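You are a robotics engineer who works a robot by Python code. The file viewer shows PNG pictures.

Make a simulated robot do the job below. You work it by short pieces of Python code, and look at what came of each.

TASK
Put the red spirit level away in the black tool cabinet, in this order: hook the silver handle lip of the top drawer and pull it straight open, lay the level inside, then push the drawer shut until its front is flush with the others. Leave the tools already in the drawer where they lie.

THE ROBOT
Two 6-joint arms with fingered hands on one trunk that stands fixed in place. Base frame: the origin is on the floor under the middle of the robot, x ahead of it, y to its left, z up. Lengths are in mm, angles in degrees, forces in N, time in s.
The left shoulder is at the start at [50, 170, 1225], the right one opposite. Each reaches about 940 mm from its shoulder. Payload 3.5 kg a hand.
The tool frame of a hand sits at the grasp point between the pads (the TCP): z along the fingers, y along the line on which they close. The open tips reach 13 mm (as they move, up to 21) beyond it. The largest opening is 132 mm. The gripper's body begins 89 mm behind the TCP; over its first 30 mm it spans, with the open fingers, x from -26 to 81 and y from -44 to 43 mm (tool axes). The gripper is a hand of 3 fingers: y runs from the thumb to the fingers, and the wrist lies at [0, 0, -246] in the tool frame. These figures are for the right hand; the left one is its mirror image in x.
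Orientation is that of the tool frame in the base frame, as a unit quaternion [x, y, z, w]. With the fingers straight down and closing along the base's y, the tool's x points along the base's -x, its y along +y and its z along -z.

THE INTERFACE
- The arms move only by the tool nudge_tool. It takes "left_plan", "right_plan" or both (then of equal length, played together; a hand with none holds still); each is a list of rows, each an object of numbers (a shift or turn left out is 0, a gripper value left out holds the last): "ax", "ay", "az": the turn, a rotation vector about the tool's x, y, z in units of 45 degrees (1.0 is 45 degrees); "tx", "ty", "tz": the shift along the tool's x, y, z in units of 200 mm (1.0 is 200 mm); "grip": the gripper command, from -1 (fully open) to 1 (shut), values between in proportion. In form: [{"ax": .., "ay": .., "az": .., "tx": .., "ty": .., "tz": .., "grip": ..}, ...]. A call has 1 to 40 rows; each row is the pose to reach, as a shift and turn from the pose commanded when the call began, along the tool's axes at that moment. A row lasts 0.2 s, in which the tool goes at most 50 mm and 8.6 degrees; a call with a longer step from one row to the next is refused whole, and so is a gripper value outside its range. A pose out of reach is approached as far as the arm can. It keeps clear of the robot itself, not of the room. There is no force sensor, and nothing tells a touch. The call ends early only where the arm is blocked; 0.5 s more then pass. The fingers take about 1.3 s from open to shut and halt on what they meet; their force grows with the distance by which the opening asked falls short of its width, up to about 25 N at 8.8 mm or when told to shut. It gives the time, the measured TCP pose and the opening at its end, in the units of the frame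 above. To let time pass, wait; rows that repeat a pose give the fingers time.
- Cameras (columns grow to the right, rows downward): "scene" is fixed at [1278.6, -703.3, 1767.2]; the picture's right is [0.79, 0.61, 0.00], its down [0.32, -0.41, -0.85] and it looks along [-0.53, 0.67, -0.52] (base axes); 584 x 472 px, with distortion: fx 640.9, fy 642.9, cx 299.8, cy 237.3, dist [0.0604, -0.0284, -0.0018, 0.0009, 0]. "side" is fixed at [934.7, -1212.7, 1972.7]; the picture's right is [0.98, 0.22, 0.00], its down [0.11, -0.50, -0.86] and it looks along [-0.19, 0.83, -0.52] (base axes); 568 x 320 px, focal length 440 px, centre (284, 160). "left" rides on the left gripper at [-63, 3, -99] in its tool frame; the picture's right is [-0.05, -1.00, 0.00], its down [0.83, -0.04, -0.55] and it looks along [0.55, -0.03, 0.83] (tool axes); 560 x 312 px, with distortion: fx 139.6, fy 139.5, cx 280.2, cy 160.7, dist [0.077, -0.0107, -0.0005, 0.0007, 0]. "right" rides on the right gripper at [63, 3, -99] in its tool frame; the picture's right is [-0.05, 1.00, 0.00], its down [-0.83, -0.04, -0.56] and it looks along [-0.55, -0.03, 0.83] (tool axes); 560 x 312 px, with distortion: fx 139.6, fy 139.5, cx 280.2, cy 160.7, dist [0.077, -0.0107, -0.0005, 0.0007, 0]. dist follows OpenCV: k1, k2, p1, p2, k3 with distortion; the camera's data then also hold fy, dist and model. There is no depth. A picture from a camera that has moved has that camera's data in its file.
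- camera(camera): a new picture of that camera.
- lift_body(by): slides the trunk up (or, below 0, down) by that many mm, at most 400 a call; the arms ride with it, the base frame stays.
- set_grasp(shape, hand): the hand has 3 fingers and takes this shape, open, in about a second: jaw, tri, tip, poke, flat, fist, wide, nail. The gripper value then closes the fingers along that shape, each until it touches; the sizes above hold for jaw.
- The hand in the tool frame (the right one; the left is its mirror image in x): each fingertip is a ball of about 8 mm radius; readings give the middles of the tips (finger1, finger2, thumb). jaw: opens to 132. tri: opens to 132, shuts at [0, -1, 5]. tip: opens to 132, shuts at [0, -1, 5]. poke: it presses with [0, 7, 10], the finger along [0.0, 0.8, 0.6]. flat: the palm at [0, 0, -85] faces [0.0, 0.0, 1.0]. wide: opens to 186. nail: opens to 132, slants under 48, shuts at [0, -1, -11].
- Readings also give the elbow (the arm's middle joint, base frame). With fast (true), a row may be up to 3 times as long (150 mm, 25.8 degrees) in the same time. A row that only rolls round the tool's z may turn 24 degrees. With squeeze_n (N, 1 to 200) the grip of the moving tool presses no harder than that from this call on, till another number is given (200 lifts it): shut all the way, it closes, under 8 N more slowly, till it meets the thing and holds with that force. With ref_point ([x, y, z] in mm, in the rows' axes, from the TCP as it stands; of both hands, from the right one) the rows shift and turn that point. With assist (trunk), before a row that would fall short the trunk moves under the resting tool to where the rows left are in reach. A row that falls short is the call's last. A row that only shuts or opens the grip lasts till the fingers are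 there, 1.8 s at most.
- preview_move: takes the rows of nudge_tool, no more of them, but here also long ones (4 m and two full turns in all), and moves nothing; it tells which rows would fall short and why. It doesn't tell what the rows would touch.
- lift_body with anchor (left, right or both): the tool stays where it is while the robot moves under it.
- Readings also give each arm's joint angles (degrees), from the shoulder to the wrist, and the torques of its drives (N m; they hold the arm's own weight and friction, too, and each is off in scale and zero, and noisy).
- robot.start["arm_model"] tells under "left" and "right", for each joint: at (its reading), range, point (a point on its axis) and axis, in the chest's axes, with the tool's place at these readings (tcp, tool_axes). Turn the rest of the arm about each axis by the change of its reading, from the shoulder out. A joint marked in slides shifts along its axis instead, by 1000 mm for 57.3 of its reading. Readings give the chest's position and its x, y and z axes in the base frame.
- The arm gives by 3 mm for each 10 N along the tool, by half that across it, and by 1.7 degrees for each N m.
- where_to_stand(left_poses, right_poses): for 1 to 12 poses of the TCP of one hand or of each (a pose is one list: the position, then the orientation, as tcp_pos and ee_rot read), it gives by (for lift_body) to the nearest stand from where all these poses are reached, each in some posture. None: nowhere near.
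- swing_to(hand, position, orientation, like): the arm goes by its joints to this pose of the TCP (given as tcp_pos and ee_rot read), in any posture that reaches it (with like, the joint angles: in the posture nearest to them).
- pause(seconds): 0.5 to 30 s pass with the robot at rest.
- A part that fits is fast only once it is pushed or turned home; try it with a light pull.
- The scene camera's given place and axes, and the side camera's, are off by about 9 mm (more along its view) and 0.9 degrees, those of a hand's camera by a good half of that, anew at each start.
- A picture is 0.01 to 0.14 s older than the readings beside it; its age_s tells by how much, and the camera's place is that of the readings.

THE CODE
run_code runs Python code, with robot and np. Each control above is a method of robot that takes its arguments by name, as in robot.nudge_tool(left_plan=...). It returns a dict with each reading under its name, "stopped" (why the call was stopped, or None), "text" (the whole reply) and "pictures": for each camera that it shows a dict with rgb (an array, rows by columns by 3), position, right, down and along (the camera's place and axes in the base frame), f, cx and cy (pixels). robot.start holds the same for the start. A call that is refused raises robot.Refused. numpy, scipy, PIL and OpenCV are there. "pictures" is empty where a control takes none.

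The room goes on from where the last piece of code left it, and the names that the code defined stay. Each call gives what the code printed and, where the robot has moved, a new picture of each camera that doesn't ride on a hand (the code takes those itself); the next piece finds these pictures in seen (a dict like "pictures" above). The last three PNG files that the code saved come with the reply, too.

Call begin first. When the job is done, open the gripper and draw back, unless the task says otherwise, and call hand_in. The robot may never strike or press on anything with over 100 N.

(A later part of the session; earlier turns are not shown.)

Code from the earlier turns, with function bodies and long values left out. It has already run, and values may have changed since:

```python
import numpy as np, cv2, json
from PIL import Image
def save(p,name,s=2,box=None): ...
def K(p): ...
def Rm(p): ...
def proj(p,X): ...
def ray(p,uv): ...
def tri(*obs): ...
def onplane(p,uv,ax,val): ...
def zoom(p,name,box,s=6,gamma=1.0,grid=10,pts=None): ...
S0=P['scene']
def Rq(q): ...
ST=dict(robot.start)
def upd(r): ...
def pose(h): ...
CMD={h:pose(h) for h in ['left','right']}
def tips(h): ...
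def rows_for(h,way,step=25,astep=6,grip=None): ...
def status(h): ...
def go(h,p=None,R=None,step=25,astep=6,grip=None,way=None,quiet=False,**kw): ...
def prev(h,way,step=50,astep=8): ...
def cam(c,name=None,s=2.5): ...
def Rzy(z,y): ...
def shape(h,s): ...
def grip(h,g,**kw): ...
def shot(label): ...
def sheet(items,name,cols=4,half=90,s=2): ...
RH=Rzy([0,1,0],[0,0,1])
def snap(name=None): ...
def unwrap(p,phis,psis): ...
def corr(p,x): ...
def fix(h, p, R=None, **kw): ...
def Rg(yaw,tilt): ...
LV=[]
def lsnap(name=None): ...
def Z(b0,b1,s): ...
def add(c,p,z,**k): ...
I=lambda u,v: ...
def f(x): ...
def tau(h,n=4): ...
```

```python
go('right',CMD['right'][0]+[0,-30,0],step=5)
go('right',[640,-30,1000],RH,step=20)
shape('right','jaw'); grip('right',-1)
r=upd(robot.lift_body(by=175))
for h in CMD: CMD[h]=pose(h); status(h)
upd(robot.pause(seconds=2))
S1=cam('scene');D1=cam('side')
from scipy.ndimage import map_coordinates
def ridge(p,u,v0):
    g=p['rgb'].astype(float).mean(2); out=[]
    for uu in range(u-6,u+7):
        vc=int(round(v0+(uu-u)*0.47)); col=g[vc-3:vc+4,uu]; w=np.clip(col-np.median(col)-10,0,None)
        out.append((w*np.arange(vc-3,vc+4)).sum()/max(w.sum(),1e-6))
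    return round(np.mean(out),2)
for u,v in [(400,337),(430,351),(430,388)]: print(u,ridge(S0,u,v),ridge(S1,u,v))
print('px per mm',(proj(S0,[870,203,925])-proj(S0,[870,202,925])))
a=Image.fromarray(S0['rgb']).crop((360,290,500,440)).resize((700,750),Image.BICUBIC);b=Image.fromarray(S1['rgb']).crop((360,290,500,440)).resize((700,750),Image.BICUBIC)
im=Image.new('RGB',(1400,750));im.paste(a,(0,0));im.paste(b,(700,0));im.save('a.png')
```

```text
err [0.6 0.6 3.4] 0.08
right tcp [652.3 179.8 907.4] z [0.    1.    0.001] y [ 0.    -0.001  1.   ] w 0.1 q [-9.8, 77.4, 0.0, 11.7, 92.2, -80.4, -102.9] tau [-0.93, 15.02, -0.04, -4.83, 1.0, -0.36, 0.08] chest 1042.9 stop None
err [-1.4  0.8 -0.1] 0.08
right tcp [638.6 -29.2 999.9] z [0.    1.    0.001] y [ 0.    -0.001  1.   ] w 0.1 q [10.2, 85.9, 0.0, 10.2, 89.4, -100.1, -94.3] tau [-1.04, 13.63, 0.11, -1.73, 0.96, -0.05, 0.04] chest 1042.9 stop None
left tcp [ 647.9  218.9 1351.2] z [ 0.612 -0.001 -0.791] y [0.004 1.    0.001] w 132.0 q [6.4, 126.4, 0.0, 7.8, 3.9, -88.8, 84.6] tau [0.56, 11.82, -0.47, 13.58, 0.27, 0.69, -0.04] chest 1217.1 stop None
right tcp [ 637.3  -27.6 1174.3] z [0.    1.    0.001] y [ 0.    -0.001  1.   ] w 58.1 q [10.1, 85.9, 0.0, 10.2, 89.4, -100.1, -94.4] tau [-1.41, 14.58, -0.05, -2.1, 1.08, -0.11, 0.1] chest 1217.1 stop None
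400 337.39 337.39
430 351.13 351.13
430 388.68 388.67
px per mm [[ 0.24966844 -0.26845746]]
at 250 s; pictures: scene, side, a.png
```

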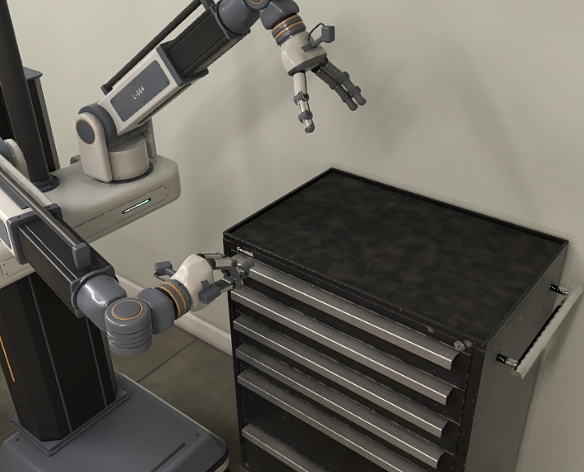

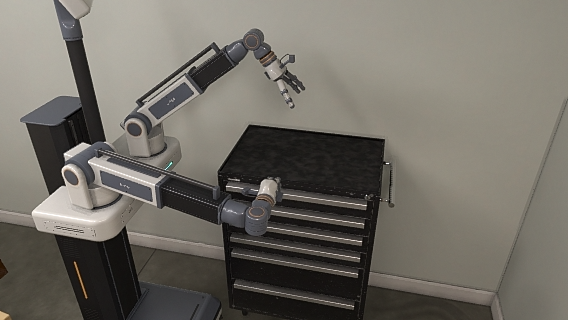

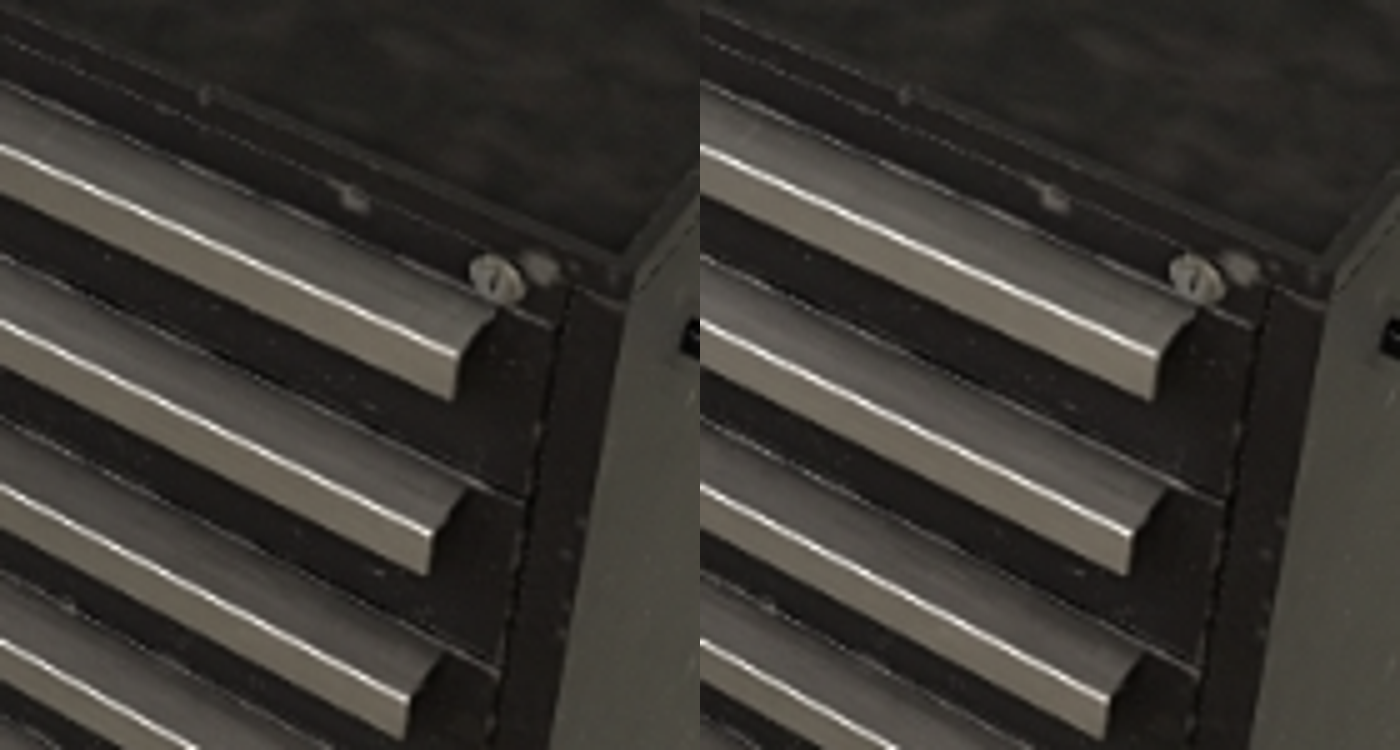

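```python
print(ST['right_fingertips'])
for seq in [[('g',0.3),('s','tip'),('g',-1)],[('g',1),('s','tip'),('g',0.3)],[('s','flat'),('s','jaw'),('g',-1)]]:
    for k,v in seq:
        (grip if k=='g' else shape)('right',v); print(k,v,ST['right_width'],ST['right_fingertips'])
    shape('right','jaw'); grip('right',-1); print(ST['right_width'])
    if ST['right_width']>125: break
status('right');status('left')
```

```text
[[12.2, -45.2, -29.4], [-12.7, -44.8, -29.1], [0.2, -27.9, 13.1]]
g 0.3 0.4 [[12.3, -22.7, -20.7], [-12.3, -23.9, -20.9], [-0.5, 3.3, -4.9]]
s tip 21.1 [[12.2, 70.5, 7.6], [-12.3, -29.5, -14.2], [-0.3, -10.7, 8.0]]
g -1 20.9 [[11.8, 74.0, 4.8], [-12.3, -29.5, -14.2], [-1.2, -13.9, 9.8]]
20.9
g 1 0.0 [[11.8, 23.1, 5.1], [-12.7, -24.4, -12.8], [0.4, -5.3, 5.7]]
s tip 122.6 [[12.3, 69.8, 6.8], [-12.1, 58.3, 10.3], [-0.9, -61.3, 8.9]]
g 0.3 46.1 [[11.3, 29.9, 4.5], [-11.4, 29.6, 5.2], [-0.6, -31.8, 4.1]]
132.2
right tcp [ 637.3  -27.6 1174.8] z [0.    1.    0.001] y [ 0.    -0.001  1.   ] w 132.2 q [10.1, 85.9, 0.0, 10.2, 89.4, -100.1, -94.3] tau [-1.25, 14.09, -0.12, -1.54, 1.0, -0.05, 0.08] chest 1217.2 stop None
left tcp [ 647.9  218.9 1351.6] z [ 0.612 -0.001 -0.791] y [0.004 1.    0.001] w 132.0 q [6.4, 126.4, 0.0, 7.8, 3.9, -88.8, 84.6] tau [0.83, 11.31, -0.42, 13.61, 0.26, 0.76, -0.05] chest 1217.2 stop None
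at 268 s; pictures: scene, side
```

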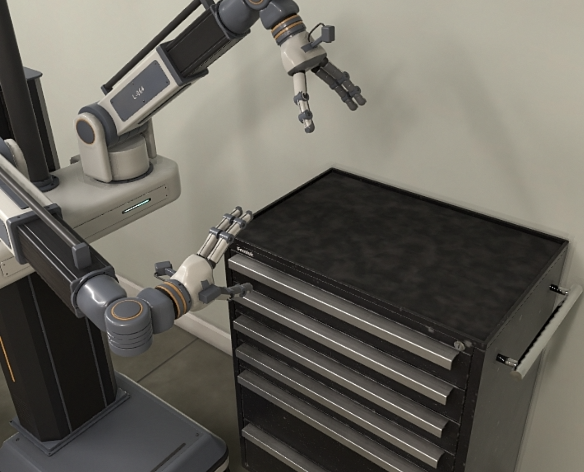

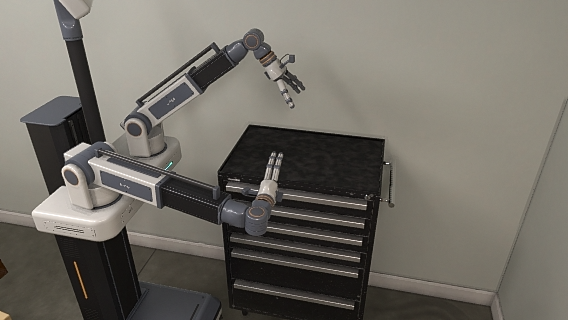

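Request:
hand_in()

```text
Handed in.
```

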